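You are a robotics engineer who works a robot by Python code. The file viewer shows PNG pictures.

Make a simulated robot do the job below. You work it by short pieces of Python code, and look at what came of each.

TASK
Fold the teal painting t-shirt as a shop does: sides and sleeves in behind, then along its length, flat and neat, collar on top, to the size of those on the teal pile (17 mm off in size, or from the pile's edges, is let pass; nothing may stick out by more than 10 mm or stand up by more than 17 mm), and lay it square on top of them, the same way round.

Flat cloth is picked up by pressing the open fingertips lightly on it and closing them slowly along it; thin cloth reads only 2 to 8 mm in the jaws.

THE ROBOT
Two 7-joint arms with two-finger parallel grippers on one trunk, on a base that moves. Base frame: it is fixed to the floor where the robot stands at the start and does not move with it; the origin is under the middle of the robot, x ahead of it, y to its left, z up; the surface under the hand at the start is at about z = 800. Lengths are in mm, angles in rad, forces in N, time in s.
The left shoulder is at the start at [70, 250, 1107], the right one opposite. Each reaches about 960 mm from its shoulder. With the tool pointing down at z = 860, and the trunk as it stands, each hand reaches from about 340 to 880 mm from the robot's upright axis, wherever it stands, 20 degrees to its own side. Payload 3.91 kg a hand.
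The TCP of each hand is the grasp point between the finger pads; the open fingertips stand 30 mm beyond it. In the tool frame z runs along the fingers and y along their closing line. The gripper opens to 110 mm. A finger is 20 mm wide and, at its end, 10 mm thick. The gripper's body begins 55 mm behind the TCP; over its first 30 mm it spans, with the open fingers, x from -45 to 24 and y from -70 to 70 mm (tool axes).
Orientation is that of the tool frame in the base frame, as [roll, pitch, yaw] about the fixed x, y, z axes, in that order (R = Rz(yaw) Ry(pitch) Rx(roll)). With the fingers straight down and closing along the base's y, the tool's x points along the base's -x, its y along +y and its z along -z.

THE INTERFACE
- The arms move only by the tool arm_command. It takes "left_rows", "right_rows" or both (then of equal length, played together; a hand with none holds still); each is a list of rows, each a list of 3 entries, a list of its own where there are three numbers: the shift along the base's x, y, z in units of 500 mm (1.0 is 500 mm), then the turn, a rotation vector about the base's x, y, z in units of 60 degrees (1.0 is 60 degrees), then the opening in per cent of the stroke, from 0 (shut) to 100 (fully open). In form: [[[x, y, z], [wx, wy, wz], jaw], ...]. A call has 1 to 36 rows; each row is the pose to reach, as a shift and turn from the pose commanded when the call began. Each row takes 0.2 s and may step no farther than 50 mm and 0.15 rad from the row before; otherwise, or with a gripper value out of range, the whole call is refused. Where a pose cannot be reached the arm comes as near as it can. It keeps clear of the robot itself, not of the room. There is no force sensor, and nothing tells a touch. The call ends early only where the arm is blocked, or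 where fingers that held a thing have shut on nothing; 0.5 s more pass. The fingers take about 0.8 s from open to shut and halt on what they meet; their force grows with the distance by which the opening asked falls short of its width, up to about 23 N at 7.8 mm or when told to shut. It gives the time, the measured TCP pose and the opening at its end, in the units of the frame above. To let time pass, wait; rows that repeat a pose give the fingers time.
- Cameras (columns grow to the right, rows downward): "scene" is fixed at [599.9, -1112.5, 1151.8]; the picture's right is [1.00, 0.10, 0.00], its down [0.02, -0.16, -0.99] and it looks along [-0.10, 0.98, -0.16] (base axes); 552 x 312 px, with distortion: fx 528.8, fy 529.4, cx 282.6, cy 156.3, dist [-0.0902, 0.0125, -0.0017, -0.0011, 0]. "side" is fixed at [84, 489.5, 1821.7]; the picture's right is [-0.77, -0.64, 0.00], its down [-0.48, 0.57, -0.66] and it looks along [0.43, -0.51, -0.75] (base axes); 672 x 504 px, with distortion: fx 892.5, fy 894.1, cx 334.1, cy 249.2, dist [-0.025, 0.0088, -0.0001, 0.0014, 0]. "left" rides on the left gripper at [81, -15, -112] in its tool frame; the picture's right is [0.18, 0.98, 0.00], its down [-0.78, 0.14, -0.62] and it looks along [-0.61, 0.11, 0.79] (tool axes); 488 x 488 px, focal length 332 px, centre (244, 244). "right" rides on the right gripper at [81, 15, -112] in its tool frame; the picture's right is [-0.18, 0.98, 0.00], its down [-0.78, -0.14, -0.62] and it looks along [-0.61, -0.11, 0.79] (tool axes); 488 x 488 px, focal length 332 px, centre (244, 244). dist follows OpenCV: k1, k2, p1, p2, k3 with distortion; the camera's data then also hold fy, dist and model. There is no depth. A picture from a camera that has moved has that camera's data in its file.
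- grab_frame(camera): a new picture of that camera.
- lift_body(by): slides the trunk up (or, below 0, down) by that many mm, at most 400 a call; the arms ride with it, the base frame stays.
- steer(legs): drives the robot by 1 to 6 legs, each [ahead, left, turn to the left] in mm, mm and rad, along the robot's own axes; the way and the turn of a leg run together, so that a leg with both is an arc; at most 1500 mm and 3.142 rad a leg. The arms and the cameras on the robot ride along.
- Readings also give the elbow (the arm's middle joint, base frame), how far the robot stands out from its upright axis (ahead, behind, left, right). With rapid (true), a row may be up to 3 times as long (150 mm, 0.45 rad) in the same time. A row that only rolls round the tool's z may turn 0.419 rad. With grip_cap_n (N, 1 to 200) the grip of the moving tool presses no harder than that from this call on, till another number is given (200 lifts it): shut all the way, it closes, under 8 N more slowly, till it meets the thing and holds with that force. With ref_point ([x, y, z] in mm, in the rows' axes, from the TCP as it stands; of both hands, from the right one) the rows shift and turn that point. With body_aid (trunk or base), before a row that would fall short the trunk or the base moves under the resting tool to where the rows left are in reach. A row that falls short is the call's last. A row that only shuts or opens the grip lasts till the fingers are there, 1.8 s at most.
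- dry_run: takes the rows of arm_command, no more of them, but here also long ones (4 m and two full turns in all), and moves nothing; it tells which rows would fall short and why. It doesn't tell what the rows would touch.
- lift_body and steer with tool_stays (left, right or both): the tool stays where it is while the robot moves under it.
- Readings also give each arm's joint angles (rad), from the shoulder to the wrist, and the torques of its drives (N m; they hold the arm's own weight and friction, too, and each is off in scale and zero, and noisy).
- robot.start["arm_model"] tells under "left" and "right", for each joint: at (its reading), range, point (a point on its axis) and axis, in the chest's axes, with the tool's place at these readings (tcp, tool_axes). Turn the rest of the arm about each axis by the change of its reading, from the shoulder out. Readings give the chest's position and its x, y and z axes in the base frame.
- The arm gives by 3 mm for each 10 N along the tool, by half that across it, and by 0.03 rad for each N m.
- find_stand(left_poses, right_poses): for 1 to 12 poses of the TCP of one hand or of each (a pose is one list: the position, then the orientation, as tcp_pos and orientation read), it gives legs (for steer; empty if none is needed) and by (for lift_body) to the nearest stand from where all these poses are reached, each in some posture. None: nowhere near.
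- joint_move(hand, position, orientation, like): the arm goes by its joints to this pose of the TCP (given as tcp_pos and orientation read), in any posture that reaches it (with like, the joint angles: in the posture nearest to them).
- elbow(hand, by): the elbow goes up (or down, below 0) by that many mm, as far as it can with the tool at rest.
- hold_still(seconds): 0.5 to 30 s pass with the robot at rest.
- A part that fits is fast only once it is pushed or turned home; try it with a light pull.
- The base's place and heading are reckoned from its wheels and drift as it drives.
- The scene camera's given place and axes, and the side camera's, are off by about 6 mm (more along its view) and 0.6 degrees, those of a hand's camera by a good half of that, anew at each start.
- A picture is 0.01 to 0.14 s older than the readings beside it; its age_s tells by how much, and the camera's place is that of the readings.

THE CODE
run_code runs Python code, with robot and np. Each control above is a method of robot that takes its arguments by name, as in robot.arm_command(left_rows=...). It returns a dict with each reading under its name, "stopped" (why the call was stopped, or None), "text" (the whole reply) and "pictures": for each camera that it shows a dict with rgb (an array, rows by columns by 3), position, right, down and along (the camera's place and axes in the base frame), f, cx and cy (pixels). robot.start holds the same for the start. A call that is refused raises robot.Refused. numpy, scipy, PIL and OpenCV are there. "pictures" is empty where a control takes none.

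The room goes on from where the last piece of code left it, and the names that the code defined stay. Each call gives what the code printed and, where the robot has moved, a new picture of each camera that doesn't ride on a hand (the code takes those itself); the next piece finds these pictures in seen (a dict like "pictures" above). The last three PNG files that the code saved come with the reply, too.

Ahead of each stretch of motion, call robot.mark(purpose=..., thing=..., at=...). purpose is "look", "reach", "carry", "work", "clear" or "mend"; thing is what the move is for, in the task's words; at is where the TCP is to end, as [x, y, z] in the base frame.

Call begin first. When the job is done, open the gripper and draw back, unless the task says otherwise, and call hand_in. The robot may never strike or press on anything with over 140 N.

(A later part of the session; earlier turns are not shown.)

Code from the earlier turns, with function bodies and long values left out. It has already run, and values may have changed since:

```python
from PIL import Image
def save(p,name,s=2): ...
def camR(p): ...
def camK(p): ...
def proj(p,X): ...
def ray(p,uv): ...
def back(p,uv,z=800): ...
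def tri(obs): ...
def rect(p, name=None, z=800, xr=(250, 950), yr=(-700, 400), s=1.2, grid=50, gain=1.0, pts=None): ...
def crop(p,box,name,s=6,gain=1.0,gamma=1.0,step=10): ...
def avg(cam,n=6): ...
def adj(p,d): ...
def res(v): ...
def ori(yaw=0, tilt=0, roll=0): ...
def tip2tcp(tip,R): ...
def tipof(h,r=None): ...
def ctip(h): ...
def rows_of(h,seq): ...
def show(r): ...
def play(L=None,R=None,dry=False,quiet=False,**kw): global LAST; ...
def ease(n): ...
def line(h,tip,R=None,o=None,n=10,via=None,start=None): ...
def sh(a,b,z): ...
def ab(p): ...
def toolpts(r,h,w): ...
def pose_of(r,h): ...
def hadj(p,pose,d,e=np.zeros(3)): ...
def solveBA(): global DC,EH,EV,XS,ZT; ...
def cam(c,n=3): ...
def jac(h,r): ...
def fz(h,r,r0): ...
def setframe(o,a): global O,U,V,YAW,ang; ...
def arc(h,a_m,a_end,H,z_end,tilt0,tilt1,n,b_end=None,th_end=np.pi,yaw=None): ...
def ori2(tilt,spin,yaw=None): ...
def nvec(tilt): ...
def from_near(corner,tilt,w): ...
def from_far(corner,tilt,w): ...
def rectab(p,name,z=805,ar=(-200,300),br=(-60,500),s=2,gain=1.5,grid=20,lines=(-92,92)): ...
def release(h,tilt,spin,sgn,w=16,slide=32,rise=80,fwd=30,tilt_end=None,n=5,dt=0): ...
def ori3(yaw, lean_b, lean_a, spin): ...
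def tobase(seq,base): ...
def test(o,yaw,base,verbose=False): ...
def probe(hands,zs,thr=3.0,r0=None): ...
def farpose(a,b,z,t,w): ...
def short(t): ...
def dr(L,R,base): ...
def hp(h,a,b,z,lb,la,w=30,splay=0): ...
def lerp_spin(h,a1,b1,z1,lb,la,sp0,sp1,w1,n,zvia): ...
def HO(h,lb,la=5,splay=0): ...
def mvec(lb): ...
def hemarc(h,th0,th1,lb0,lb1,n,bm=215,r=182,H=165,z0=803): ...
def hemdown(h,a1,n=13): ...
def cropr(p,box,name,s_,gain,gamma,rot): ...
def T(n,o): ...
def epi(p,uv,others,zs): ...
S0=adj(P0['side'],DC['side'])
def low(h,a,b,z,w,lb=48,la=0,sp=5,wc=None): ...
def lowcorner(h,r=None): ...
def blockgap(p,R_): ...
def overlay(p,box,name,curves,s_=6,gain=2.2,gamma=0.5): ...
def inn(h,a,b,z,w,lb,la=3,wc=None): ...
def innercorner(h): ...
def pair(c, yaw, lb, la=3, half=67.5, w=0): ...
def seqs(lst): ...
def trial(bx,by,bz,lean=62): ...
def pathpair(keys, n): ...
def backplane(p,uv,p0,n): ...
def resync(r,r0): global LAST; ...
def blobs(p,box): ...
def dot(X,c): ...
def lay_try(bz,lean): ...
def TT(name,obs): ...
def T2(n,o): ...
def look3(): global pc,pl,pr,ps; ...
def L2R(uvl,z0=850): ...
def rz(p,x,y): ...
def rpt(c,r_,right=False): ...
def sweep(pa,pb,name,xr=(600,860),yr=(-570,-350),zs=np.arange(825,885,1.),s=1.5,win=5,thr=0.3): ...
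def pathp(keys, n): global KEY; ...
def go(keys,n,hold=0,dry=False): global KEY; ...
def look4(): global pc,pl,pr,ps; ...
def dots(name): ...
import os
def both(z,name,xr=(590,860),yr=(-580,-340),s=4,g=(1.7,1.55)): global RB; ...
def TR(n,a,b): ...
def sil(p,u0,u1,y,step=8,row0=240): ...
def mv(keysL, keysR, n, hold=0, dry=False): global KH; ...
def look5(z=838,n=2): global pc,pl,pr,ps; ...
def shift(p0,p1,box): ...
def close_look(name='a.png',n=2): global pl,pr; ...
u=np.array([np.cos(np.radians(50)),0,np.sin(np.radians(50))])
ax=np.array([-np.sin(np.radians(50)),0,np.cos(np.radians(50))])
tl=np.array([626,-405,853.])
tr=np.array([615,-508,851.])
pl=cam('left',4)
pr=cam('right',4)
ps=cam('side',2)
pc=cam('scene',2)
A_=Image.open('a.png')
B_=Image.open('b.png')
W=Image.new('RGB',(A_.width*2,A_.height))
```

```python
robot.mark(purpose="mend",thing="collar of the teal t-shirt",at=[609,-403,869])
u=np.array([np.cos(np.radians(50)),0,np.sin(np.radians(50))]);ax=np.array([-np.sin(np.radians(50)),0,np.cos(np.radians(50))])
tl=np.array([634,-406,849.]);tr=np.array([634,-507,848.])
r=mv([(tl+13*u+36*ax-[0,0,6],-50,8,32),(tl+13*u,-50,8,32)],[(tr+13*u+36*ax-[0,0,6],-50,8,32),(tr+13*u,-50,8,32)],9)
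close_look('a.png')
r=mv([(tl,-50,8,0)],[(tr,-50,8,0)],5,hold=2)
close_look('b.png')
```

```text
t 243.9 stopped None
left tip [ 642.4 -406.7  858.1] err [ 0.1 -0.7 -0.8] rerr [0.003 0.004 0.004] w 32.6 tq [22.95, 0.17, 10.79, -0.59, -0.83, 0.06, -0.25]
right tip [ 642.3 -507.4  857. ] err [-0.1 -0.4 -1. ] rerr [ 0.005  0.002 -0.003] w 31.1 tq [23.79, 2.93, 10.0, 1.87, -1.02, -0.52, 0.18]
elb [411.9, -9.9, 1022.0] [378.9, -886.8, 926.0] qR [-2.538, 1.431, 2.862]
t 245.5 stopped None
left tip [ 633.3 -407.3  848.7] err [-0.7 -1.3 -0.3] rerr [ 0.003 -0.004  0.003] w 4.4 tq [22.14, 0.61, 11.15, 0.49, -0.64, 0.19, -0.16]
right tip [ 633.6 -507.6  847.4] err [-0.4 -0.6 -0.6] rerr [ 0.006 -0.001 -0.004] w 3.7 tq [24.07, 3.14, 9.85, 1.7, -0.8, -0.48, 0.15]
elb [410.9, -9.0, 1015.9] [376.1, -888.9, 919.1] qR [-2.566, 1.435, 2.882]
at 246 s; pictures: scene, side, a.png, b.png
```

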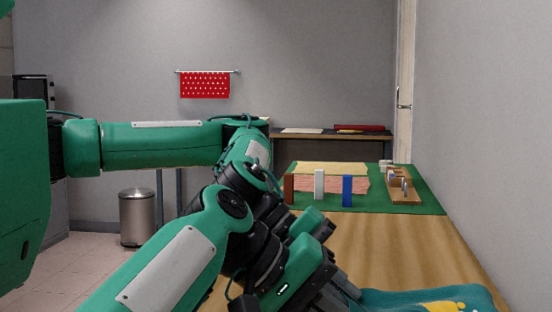

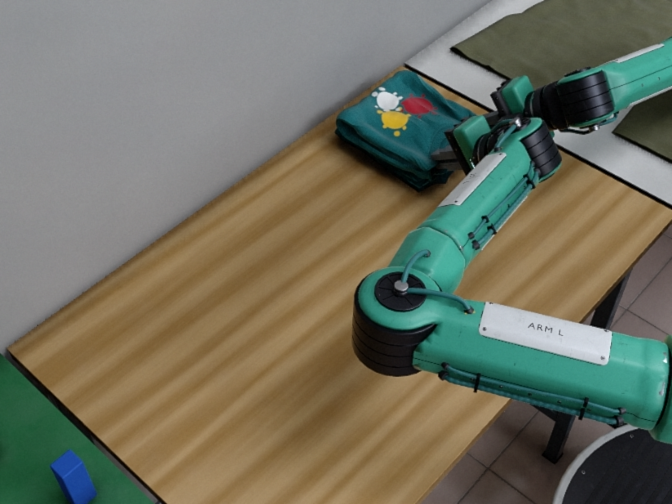

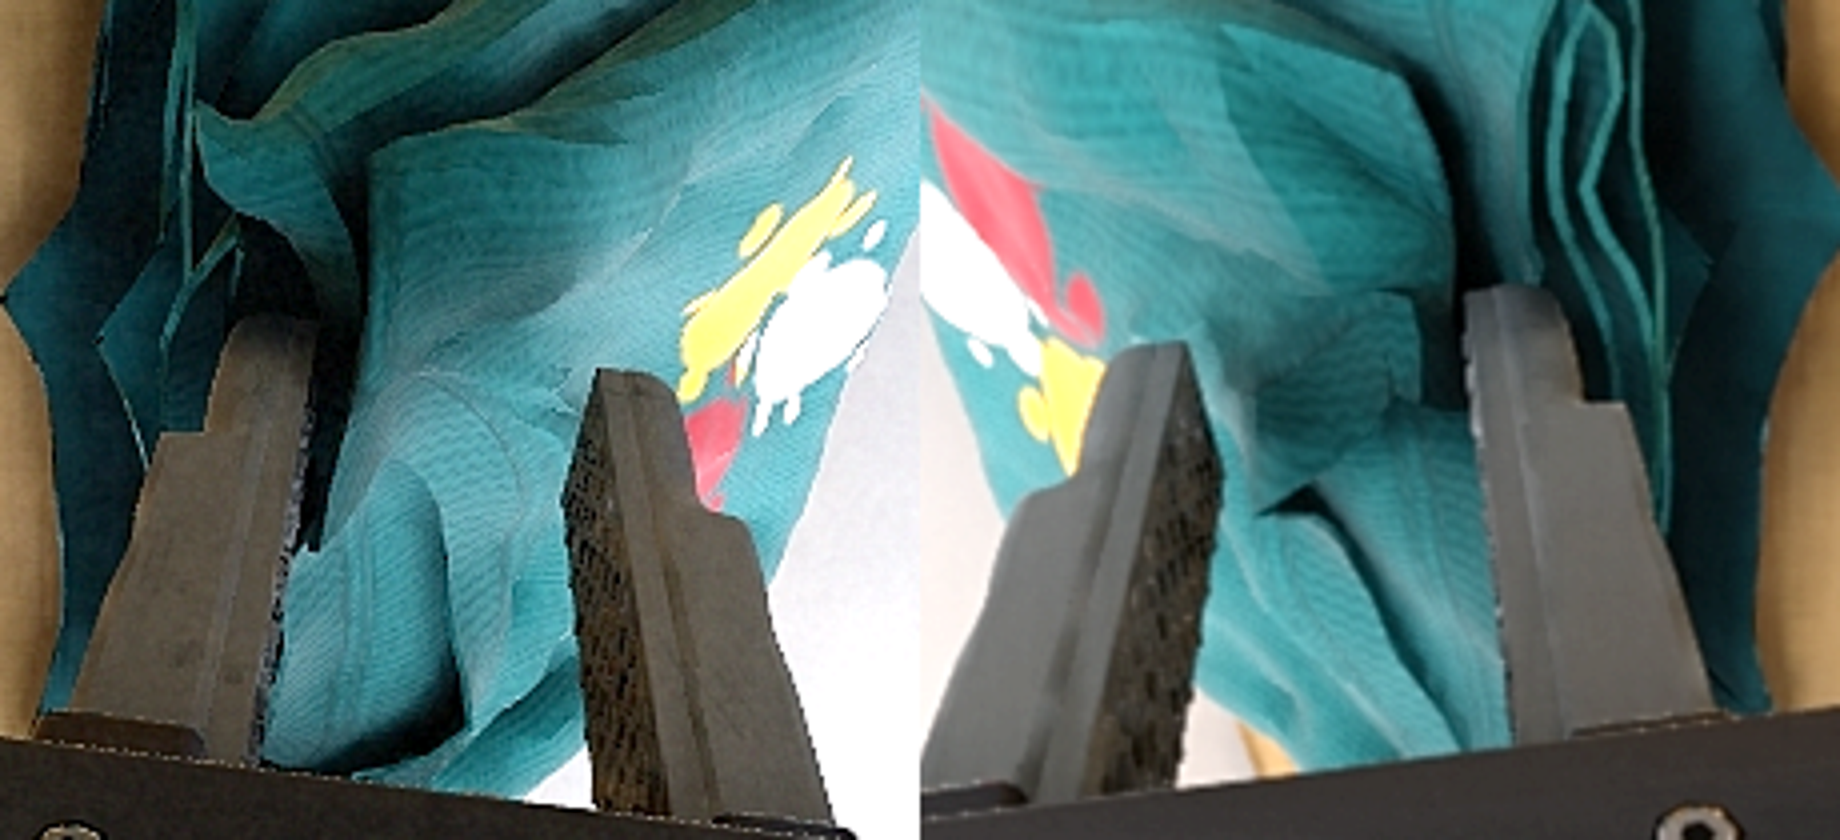

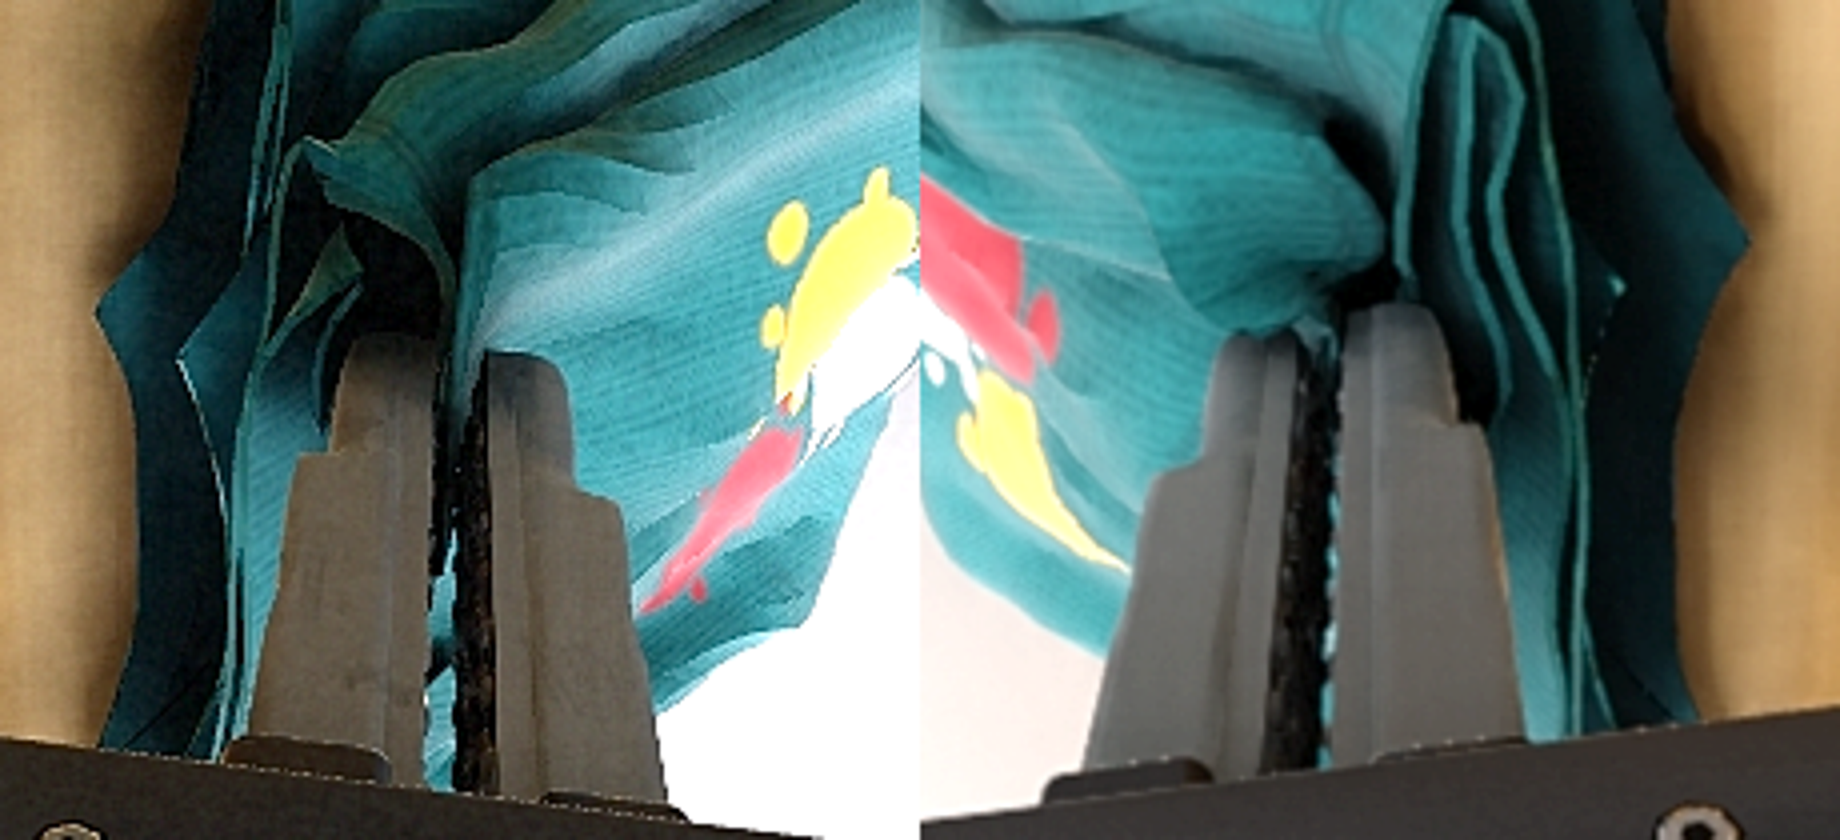

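```python
r=mv([((632,-406,878),-50,8,0)],[((631,-508,877),-50,8,0)],5)
close_look('b.png');ps=cam('side',2);crop(ps,(300,40,510,200),'a.png',6,1.3)
```

```text
t 247.0 stopped None
left tip [ 631.6 -407.   877.5] err [-0.4 -1.  -0.5] rerr [ 0.004 -0.003  0.003] w 4.4 tq [22.22, 0.31, 11.13, -0.46, -0.85, 0.16, -0.24]
right tip [ 631.2 -508.8  876.6] err [ 0.2 -0.8 -0.4] rerr [ 0.006 -0.001 -0.004] w 3.7 tq [23.51, 2.54, 9.93, 1.3, -1.03, -0.55, 0.18]
elb [409.9, -8.0, 1035.1] [380.0, -890.0, 936.0] qR [-2.505, 1.468, 2.871]
at 247 s; pictures: scene, side, b.png, a.png
```

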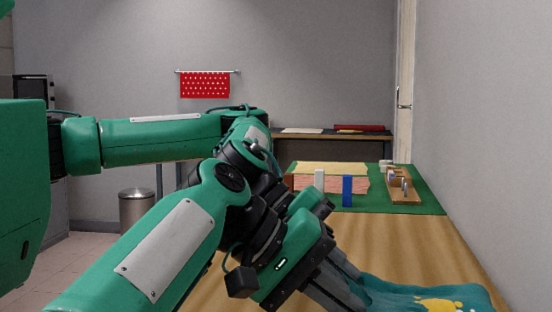

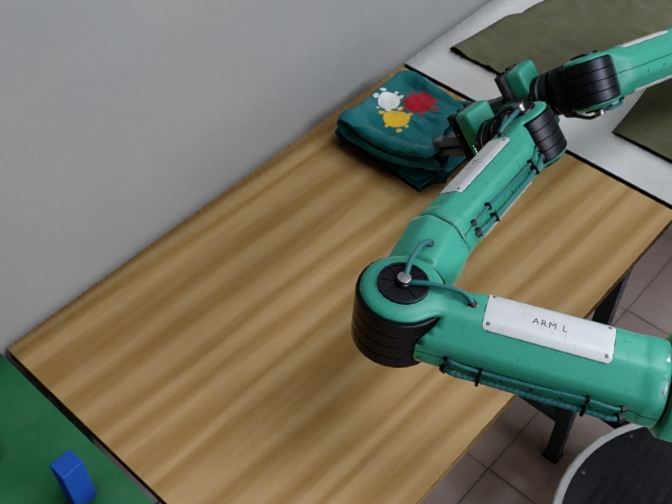

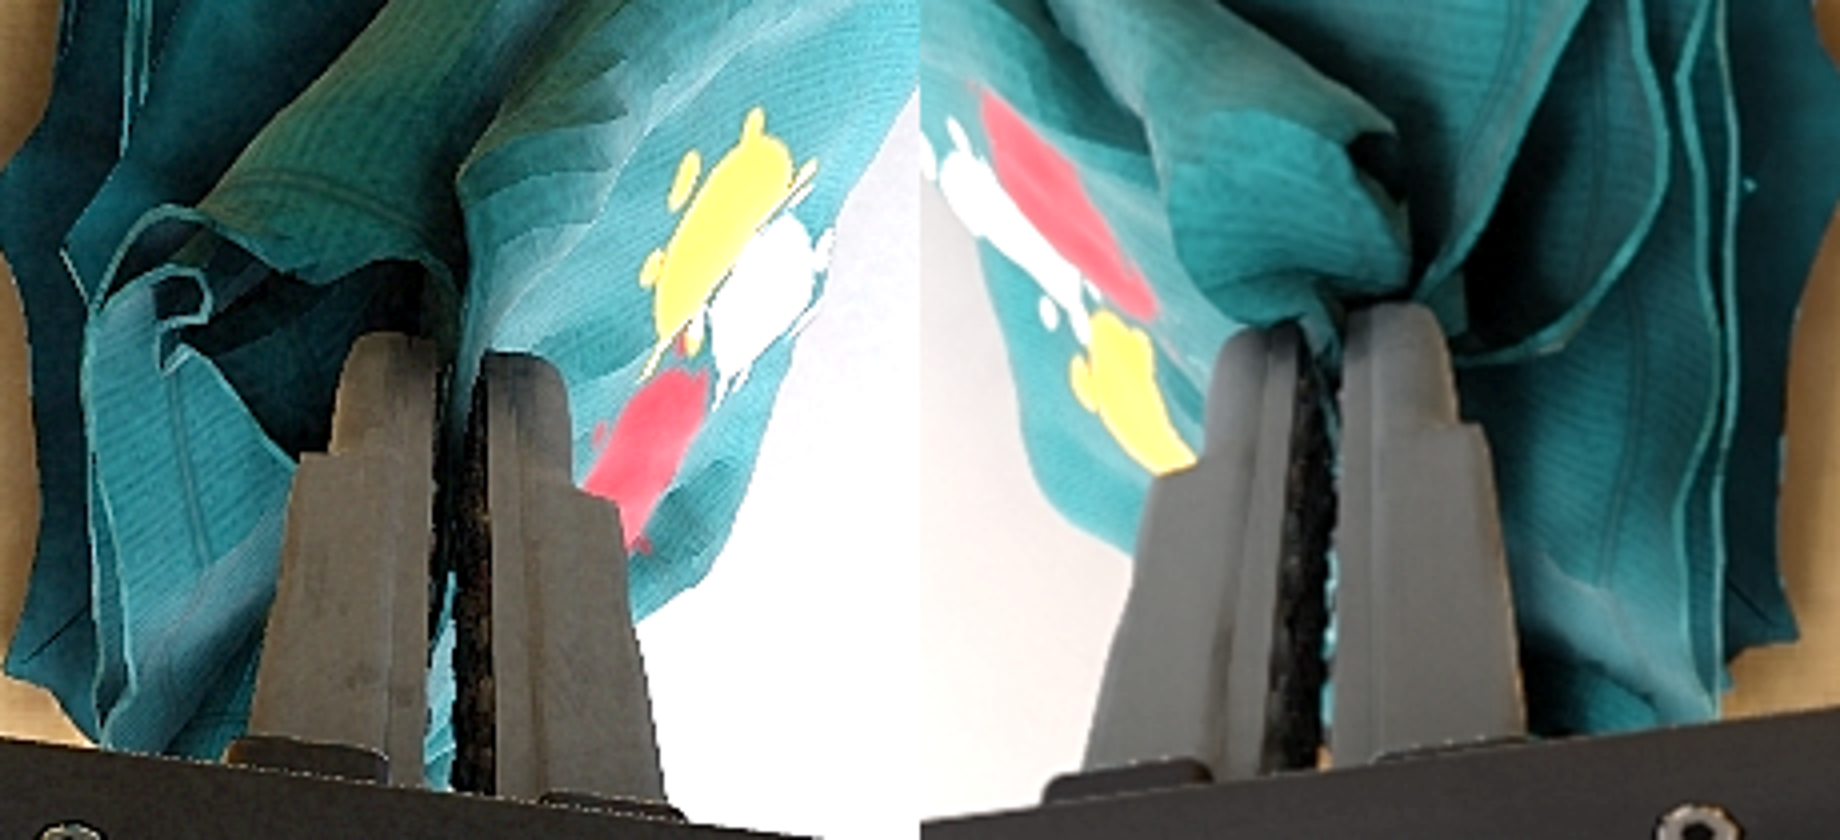

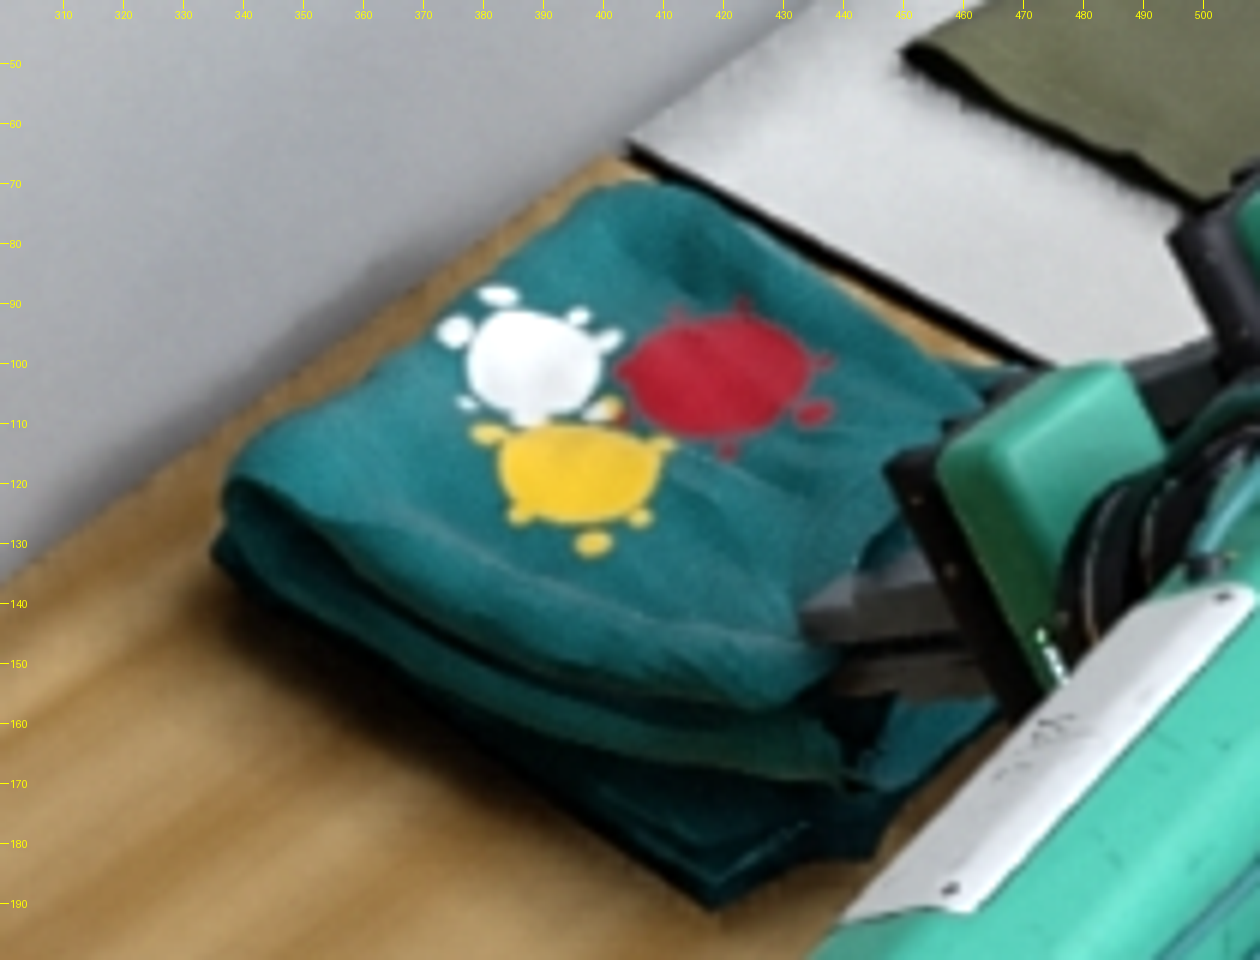

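```python
robot.mark(purpose="mend",thing="folded teal t-shirt on the teal pile",at=[800,-402,1048])
r=mv([((655,-406,926),-50,8,0),((695,-406,972),-50,8,0)],[((654,-508,925),-50,8,0),((694,-508,971),-50,8,0)],9)
pl=cam('left',2);pr=cam('right',2);ps=cam('side',2);pc=cam('scene',2)
Image.fromarray(np.hstack([pl['rgb'][0:330,30:400],pr['rgb'][0:330,88:458]])).point(lambda v:min(255,int(255*(v*1.6/255)**0.85))).resize((1850,825),Image.BICUBIC).save('b.png')
crop(pc,(330,170,552,312),'c.png',6,1.4)
crop(ps,(300,20,510,200),'a.png',6,1.3)
```

```text
t 249.3 stopped None
left tip [ 694.8 -407.4  971.3] err [-0.2 -1.4 -0.7] rerr [ 0.002 -0.002  0.003] w 4.4 tq [23.97, 0.98, 11.3, -1.86, -0.84, 0.25, -0.09]
right tip [ 693.3 -508.5  970.6] err [-0.7 -0.5 -0.4] rerr [0.008 0.001 0.   ] w 3.7 tq [25.97, 2.55, 10.29, 0.08, -0.98, -0.73, 0.15]
elb [411.1, -22.9, 1081.0] [403.1, -864.1, 985.0] qR [-2.334, 1.464, 2.698]
at 250 s; pictures: scene, side, b.png, c.png, a.png
```

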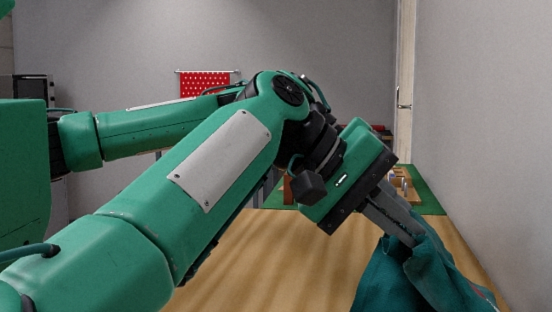

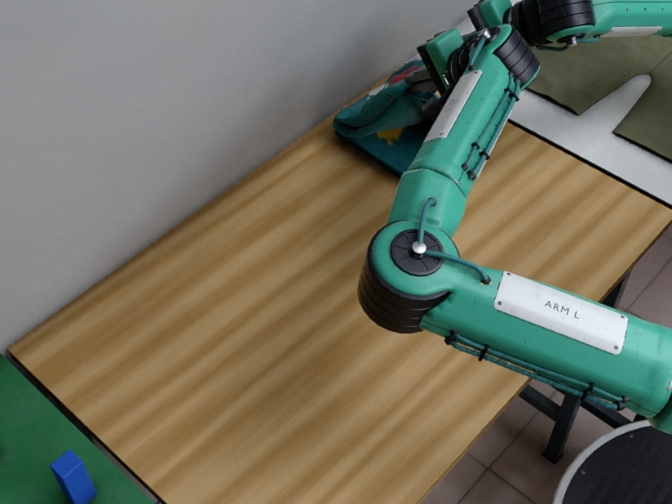

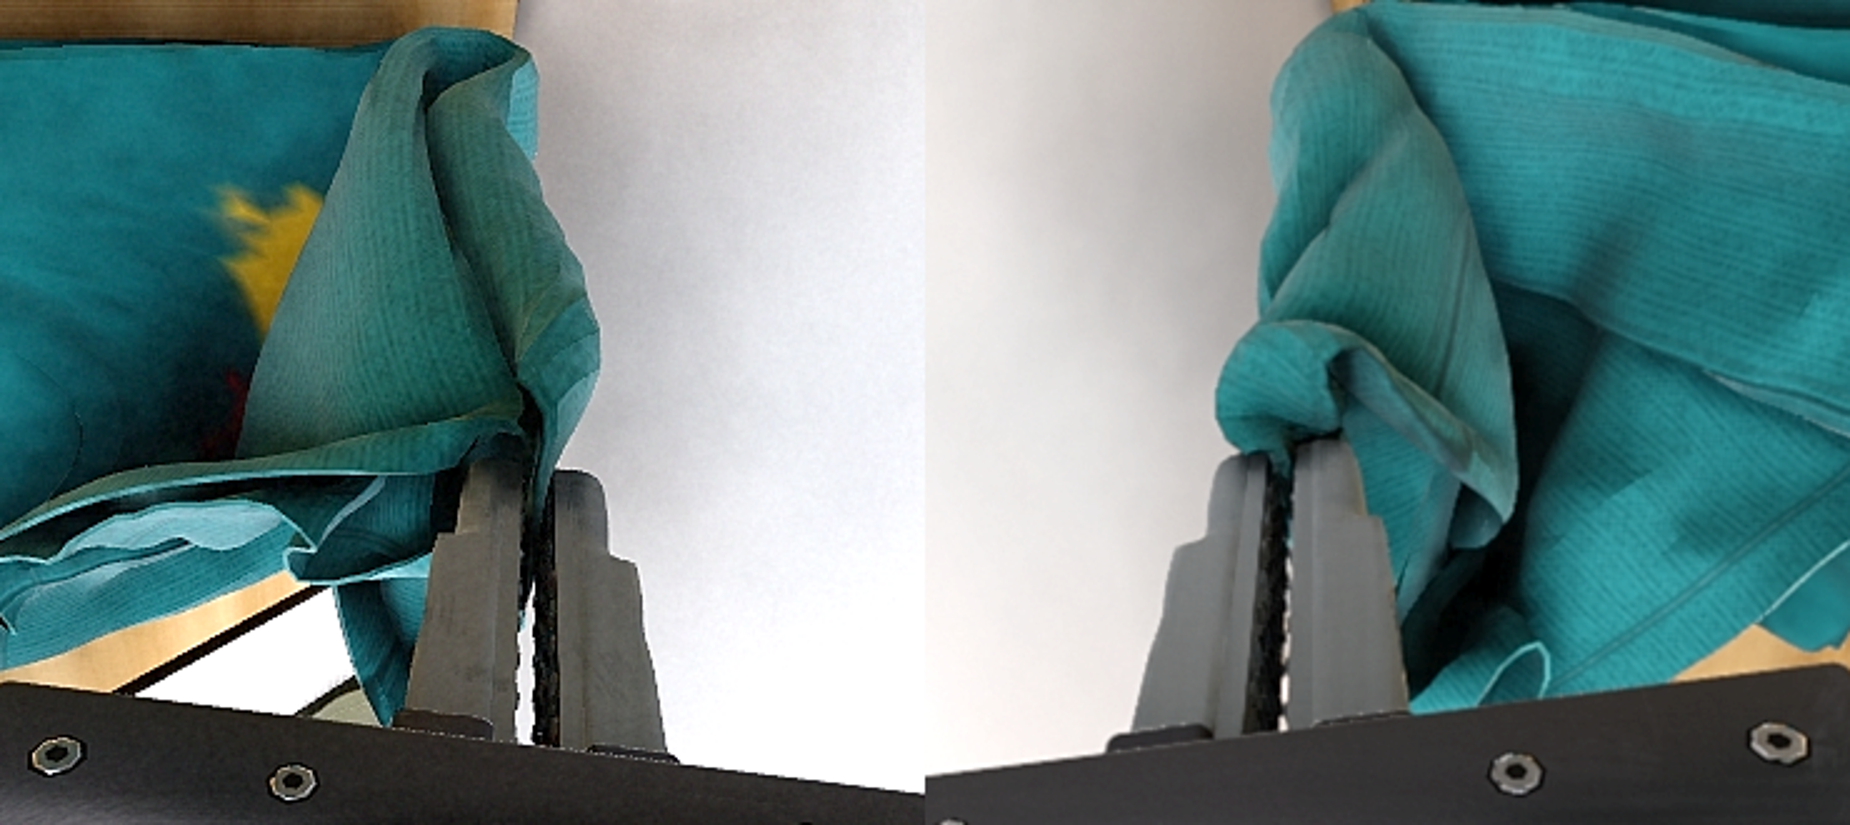

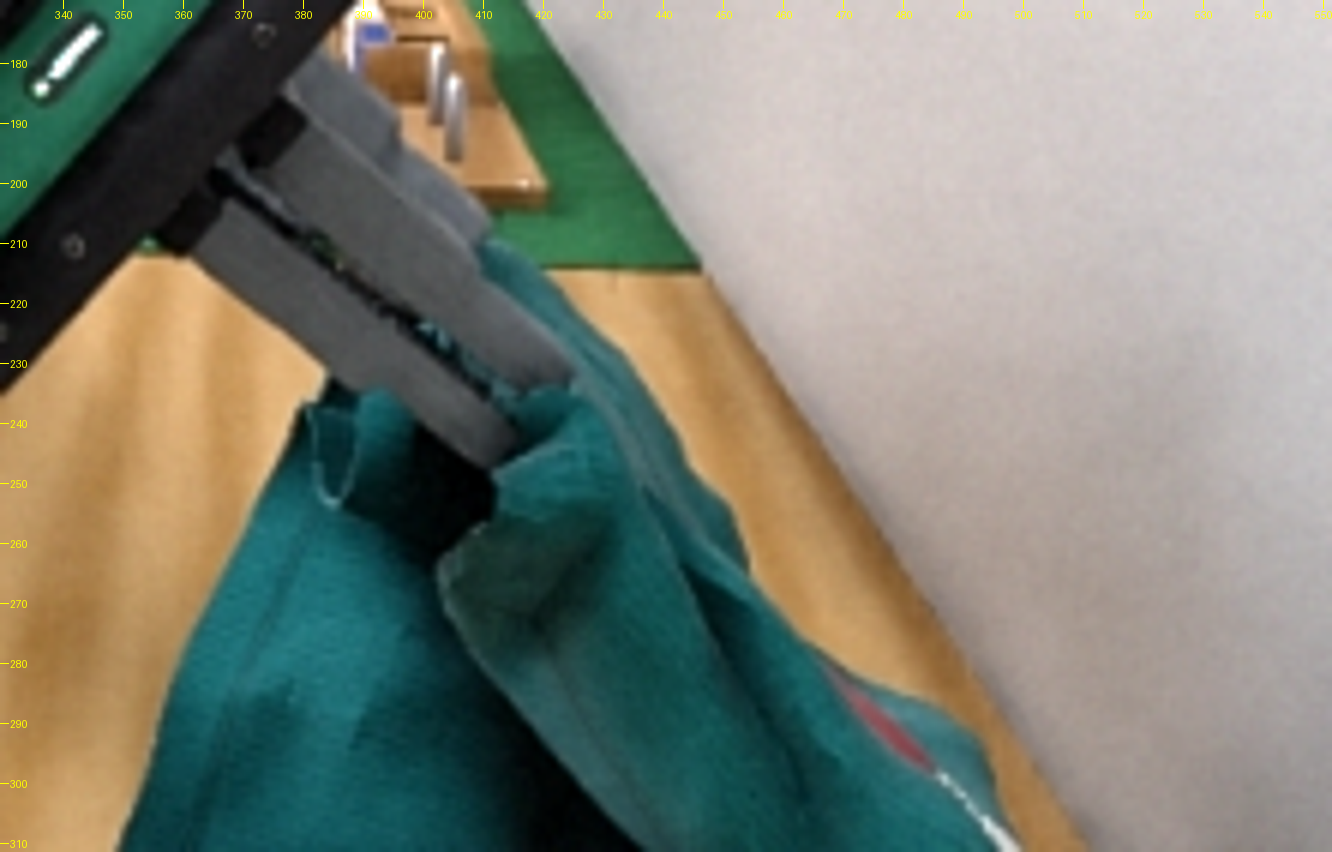

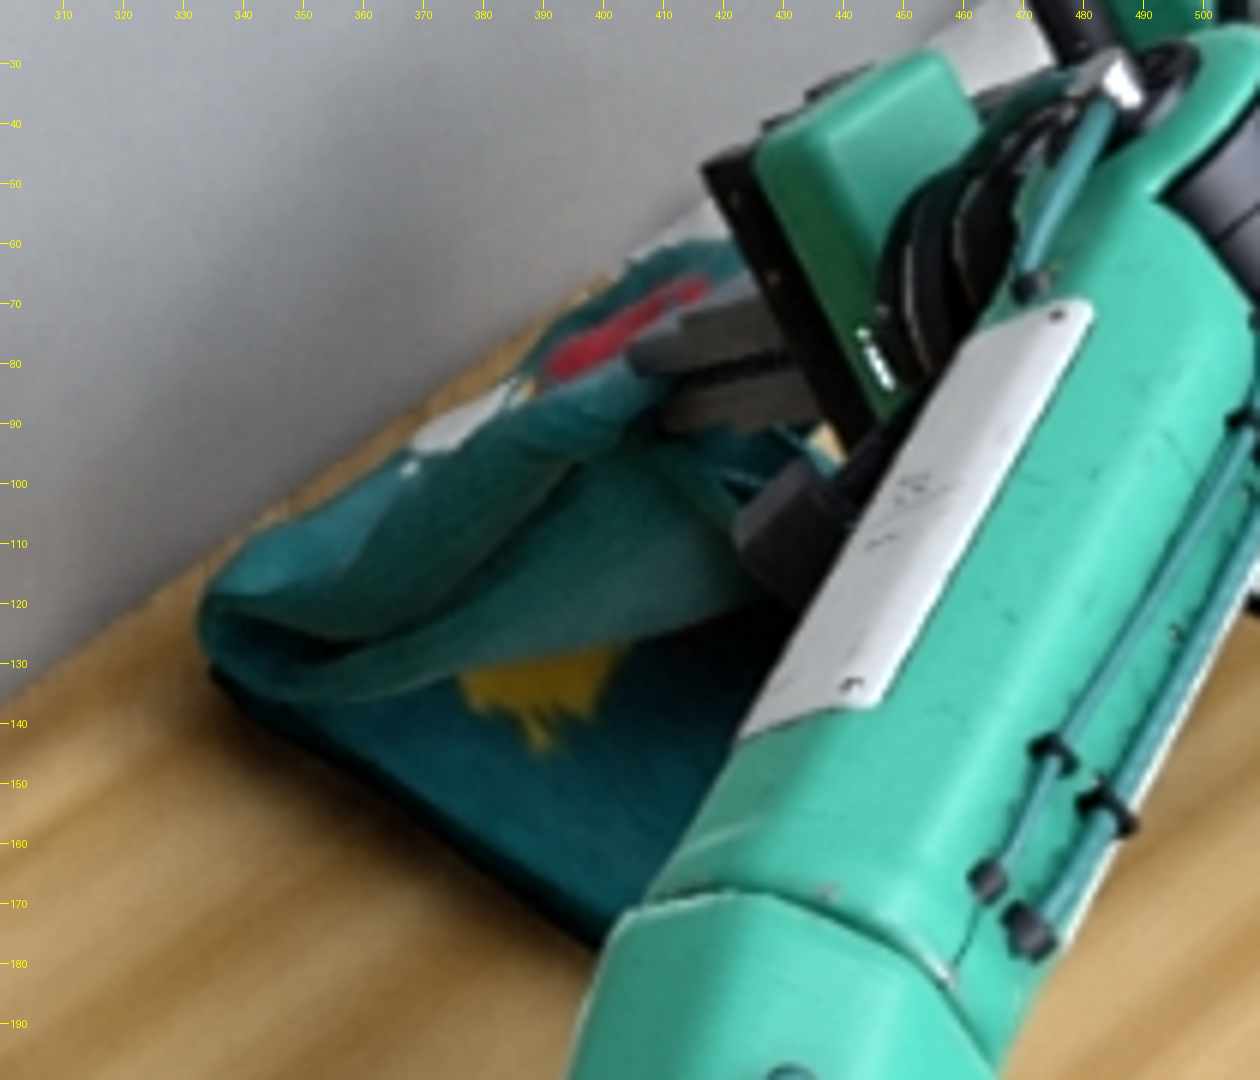

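```python
pl=cam('left',4);pr=cam('right',4)
crop(pl,(0,0,330,330),'a.png',3,1.8,0.85,20)
crop(pr,(158,0,488,330),'b.png',3,1.7,0.85,20)
print(pl['position'],pr['position'])
```

```text
[ 586.98156862 -301.59517344 1044.75082056] [ 583.63143929 -604.8097698  1037.57210973]
at 250 s; pictures: a.png, b.png
```

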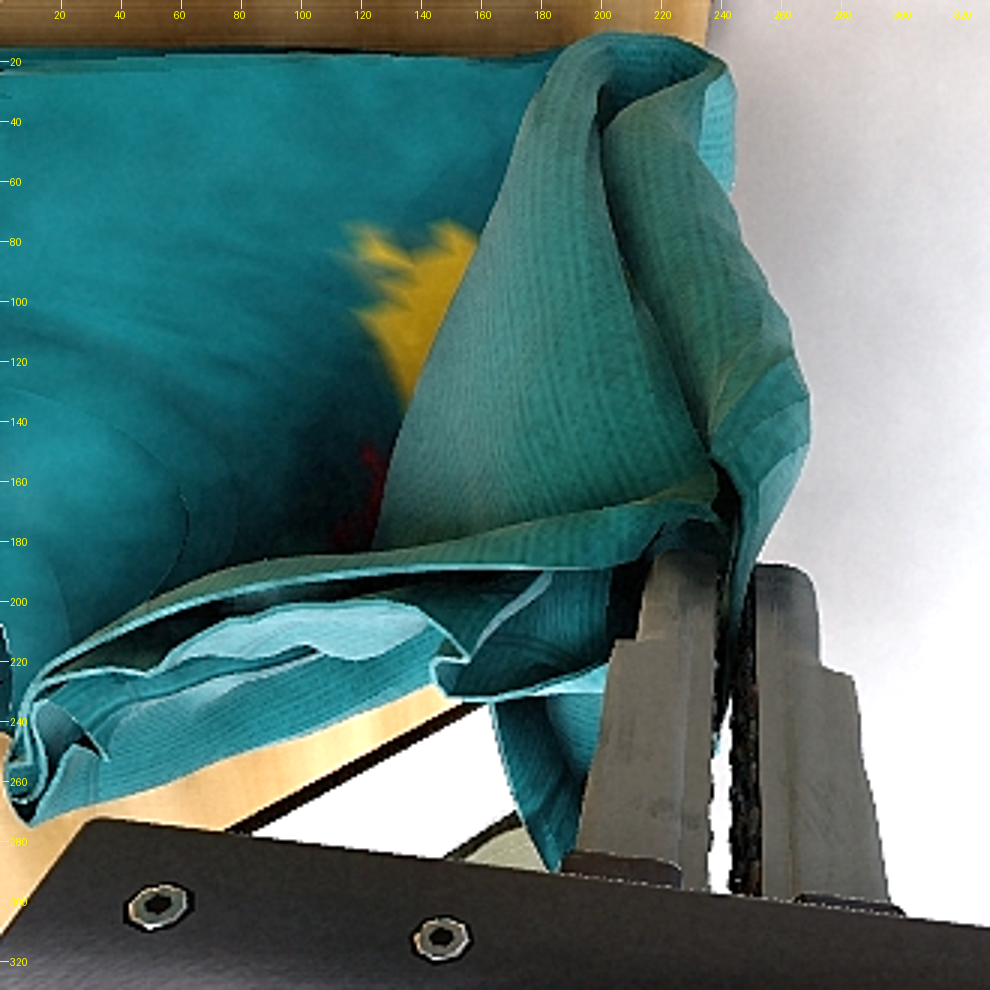

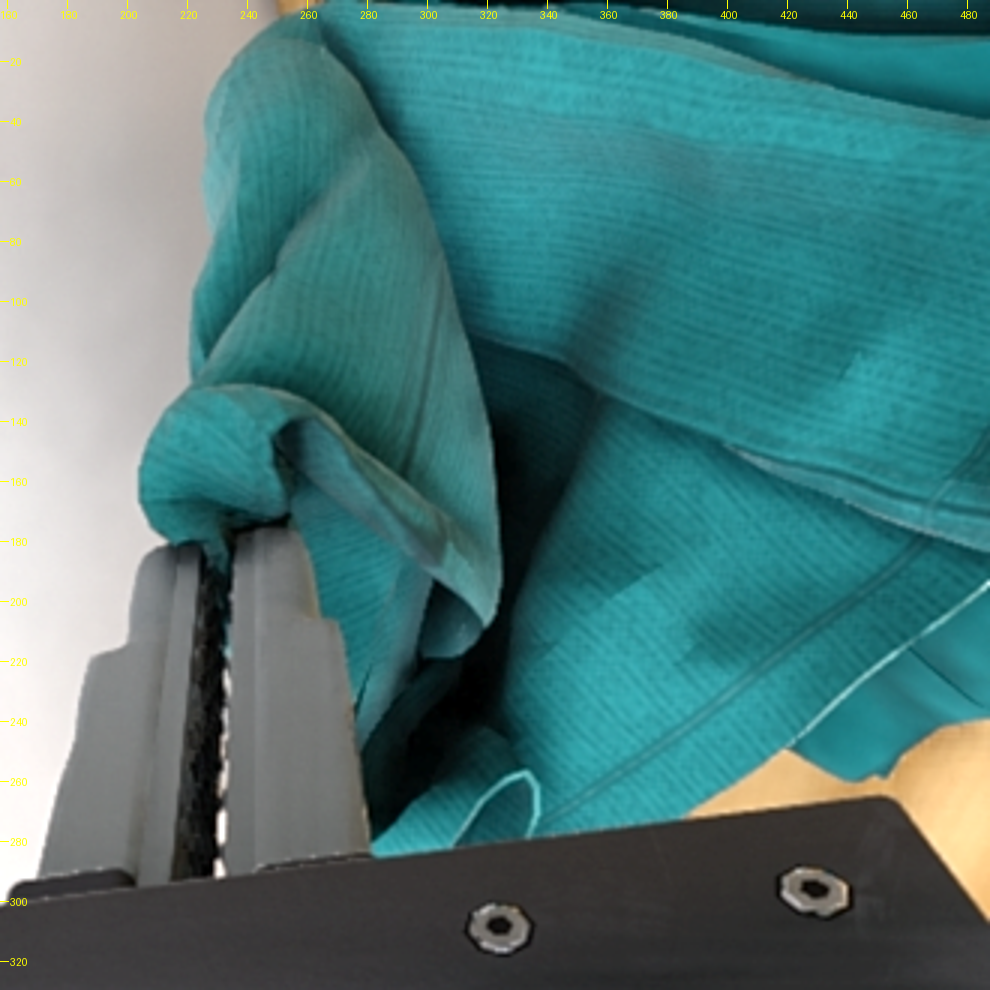

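```python
for nm,p,uv in [('hem R corner',pl,(9,274)),('R edge a',pr,(488,42)),('R edge b',pr,(420,22)),('R edge c',pr,(340,5)),('R seam',pr,(488,172)),('R seam b',pr,(355,128)),('hem edge',pr,(488,193)),('pile tip L',pr,(452,258))]:
    print(nm,[back(p,uv,z).round(0).tolist() for z in (824,832,840)])
# hanging flap corner: right cam + scene (scene is offset by about +7,-20 from the told frame)
X=T2('flap corner',[(pr,(322,203)),(pl,(186,290))])
X=T2('flap corner sc',[(pr,(322,203)),(pc,(402.5,264))])
X=T2('shoulder roll sc',[(pr,(250,140)),(pc,(412,249))])
X=T2('L flap end',[(pr,(335,260)),(pl,(146,228))])
both(832,'a.png',xr=(590,850));os.remove('/tmp/t.png')
```

```text
hem R corner [[611.0, -537.0, 824.0], [610.0, -529.0, 832.0], [609.0, -520.0, 840.0]]
R edge a [[653.0, -532.0, 824.0], [651.0, -534.0, 832.0], [648.0, -537.0, 840.0]]
R edge b [[691.0, -539.0, 824.0], [687.0, -542.0, 832.0], [683.0, -544.0, 840.0]]
R edge c [[746.0, -547.0, 824.0], [740.0, -549.0, 832.0], [734.0, -551.0, 840.0]]
R seam [[632.0, -460.0, 824.0], [630.0, -465.0, 832.0], [628.0, -471.0, 840.0]]
R seam b [[730.0, -464.0, 824.0], [724.0, -470.0, 832.0], [719.0, -475.0, 840.0]]
hem edge [[627.0, -445.0, 824.0], [626.0, -451.0, 832.0], [624.0, -457.0, 840.0]]
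pile tip L [[633.0, -376.0, 824.0], [631.0, -385.0, 832.0], [629.0, -393.0, 840.0]]
flap corner [ 675.7 -493.9  943.4] [[-18.2, 1.8], [-13.3, 0.2]]
flap corner sc [ 690.5 -468.1  916. ] [[-4.1, 1.2], [-1.4, 1.6]]
shoulder roll sc [ 692.1 -532.5  958.4] [[-2.9, 1.4], [-0.6, 1.1]]
L flap end [ 668.4 -441.8  927.6] [[-0.1, -0.0], [-0.1, 0.0]]
at 250 s; pictures: a.png
```

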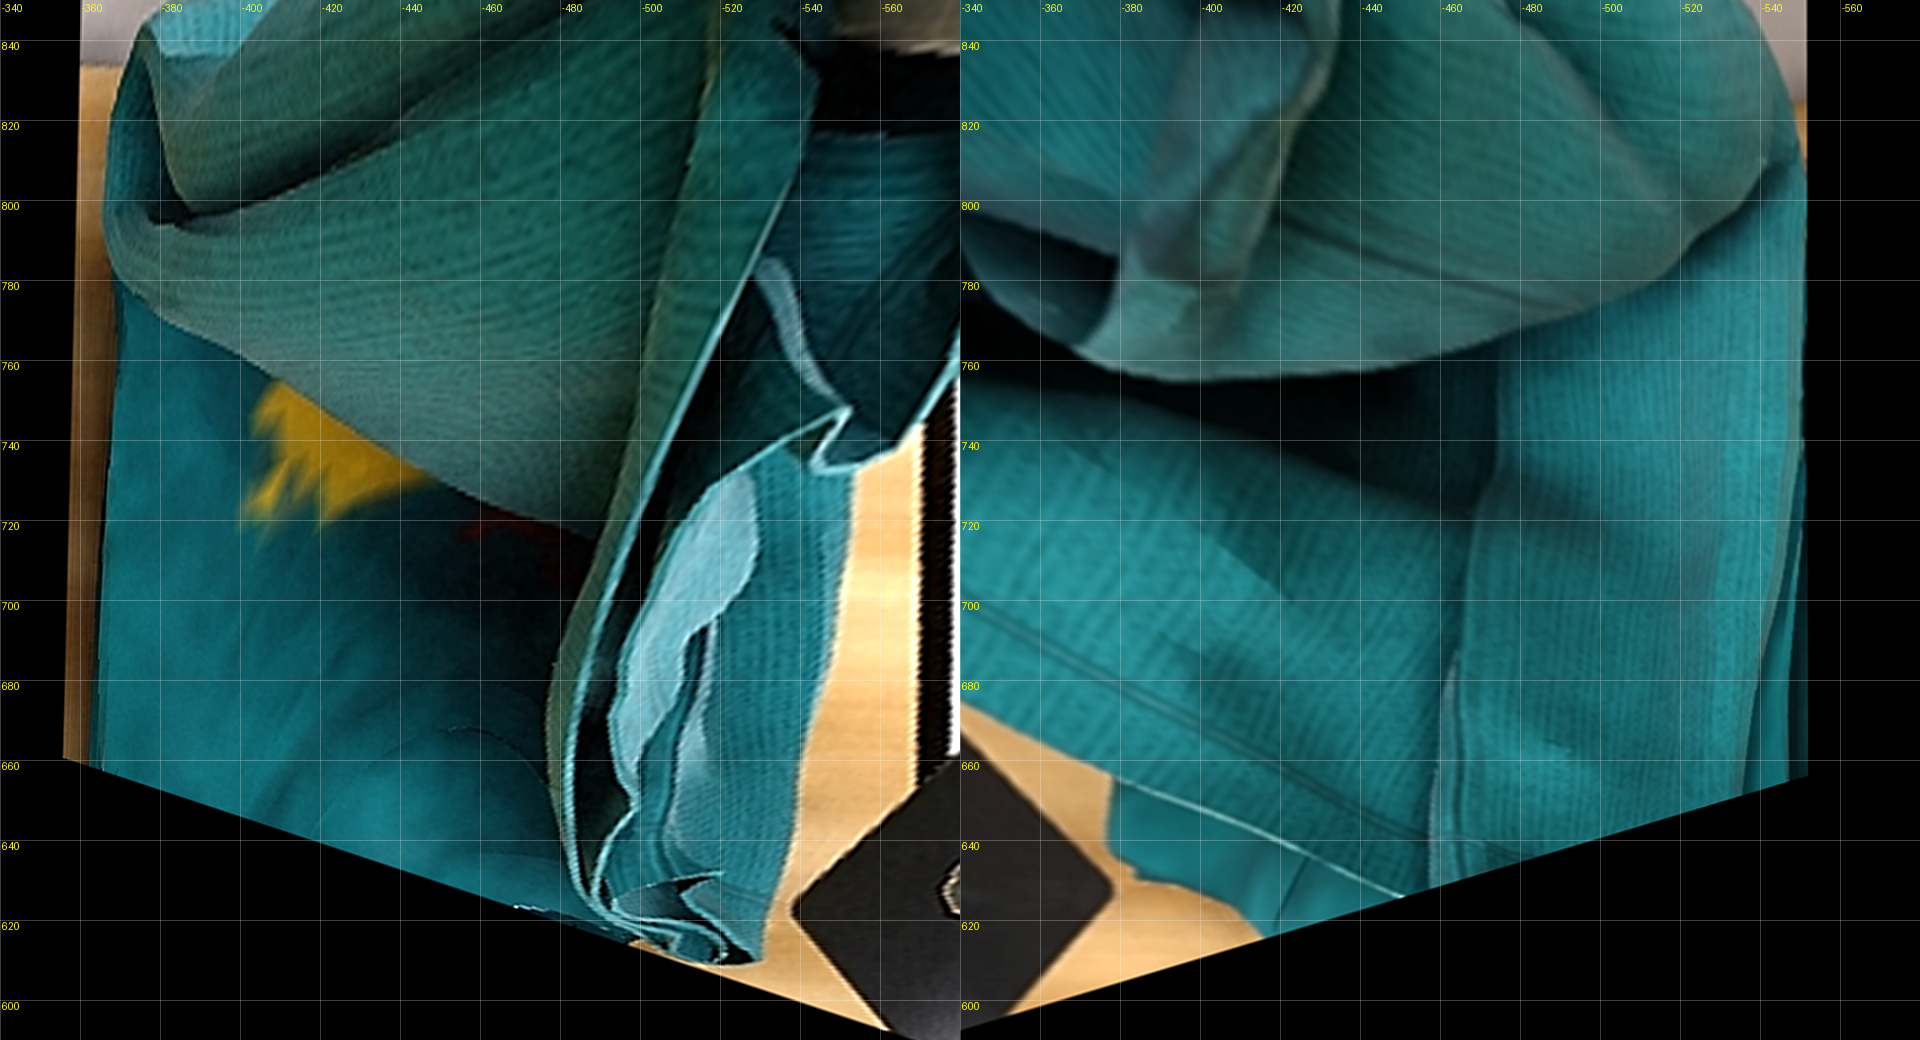

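```python
robot.mark(purpose="mend",thing="folded teal t-shirt on the teal pile",at=[609,-403,897])
r=mv([((657,-409,926),-50,8,0),((633,-409,878),-50,8,0)],[((656,-511,925),-50,8,0),((632,-511,877),-50,8,0)],12)
pl=cam('left',3);pr=cam('right',3);ps=cam('side',2);pc=cam('scene',2)
Image.fromarray(np.hstack([pl['rgb'][0:330,30:400],pr['rgb'][0:330,88:458]])).point(lambda v:min(255,int(255*(v*1.7/255)**0.85))).resize((1850,825),Image.BICUBIC).save('b.png')
crop(pc,(300,230,552,312),'c.png',6,1.4)
crop(ps,(300,40,510,200),'a.png',6,1.3)
```

```text
t 252.4 stopped None
left tip [ 632.2 -409.8  877.5] err [-0.8 -0.8 -0.5] rerr [ 0.003 -0.004  0.003] w 4.4 tq [23.06, 0.16, 10.77, -0.16, -0.71, 0.01, -0.22]
right tip [ 631.9 -511.2  876.5] err [-0.1 -0.2 -0.5] rerr [ 0.006 -0.001 -0.004] w 3.7 tq [23.82, 2.31, 10.17, 1.06, -0.87, -0.46, 0.09]
elb [411.8, -10.9, 1034.1] [379.0, -891.8, 936.1] qR [-2.503, 1.463, 2.868]
at 253 s; pictures: scene, side, b.png, c.png, a.png
```

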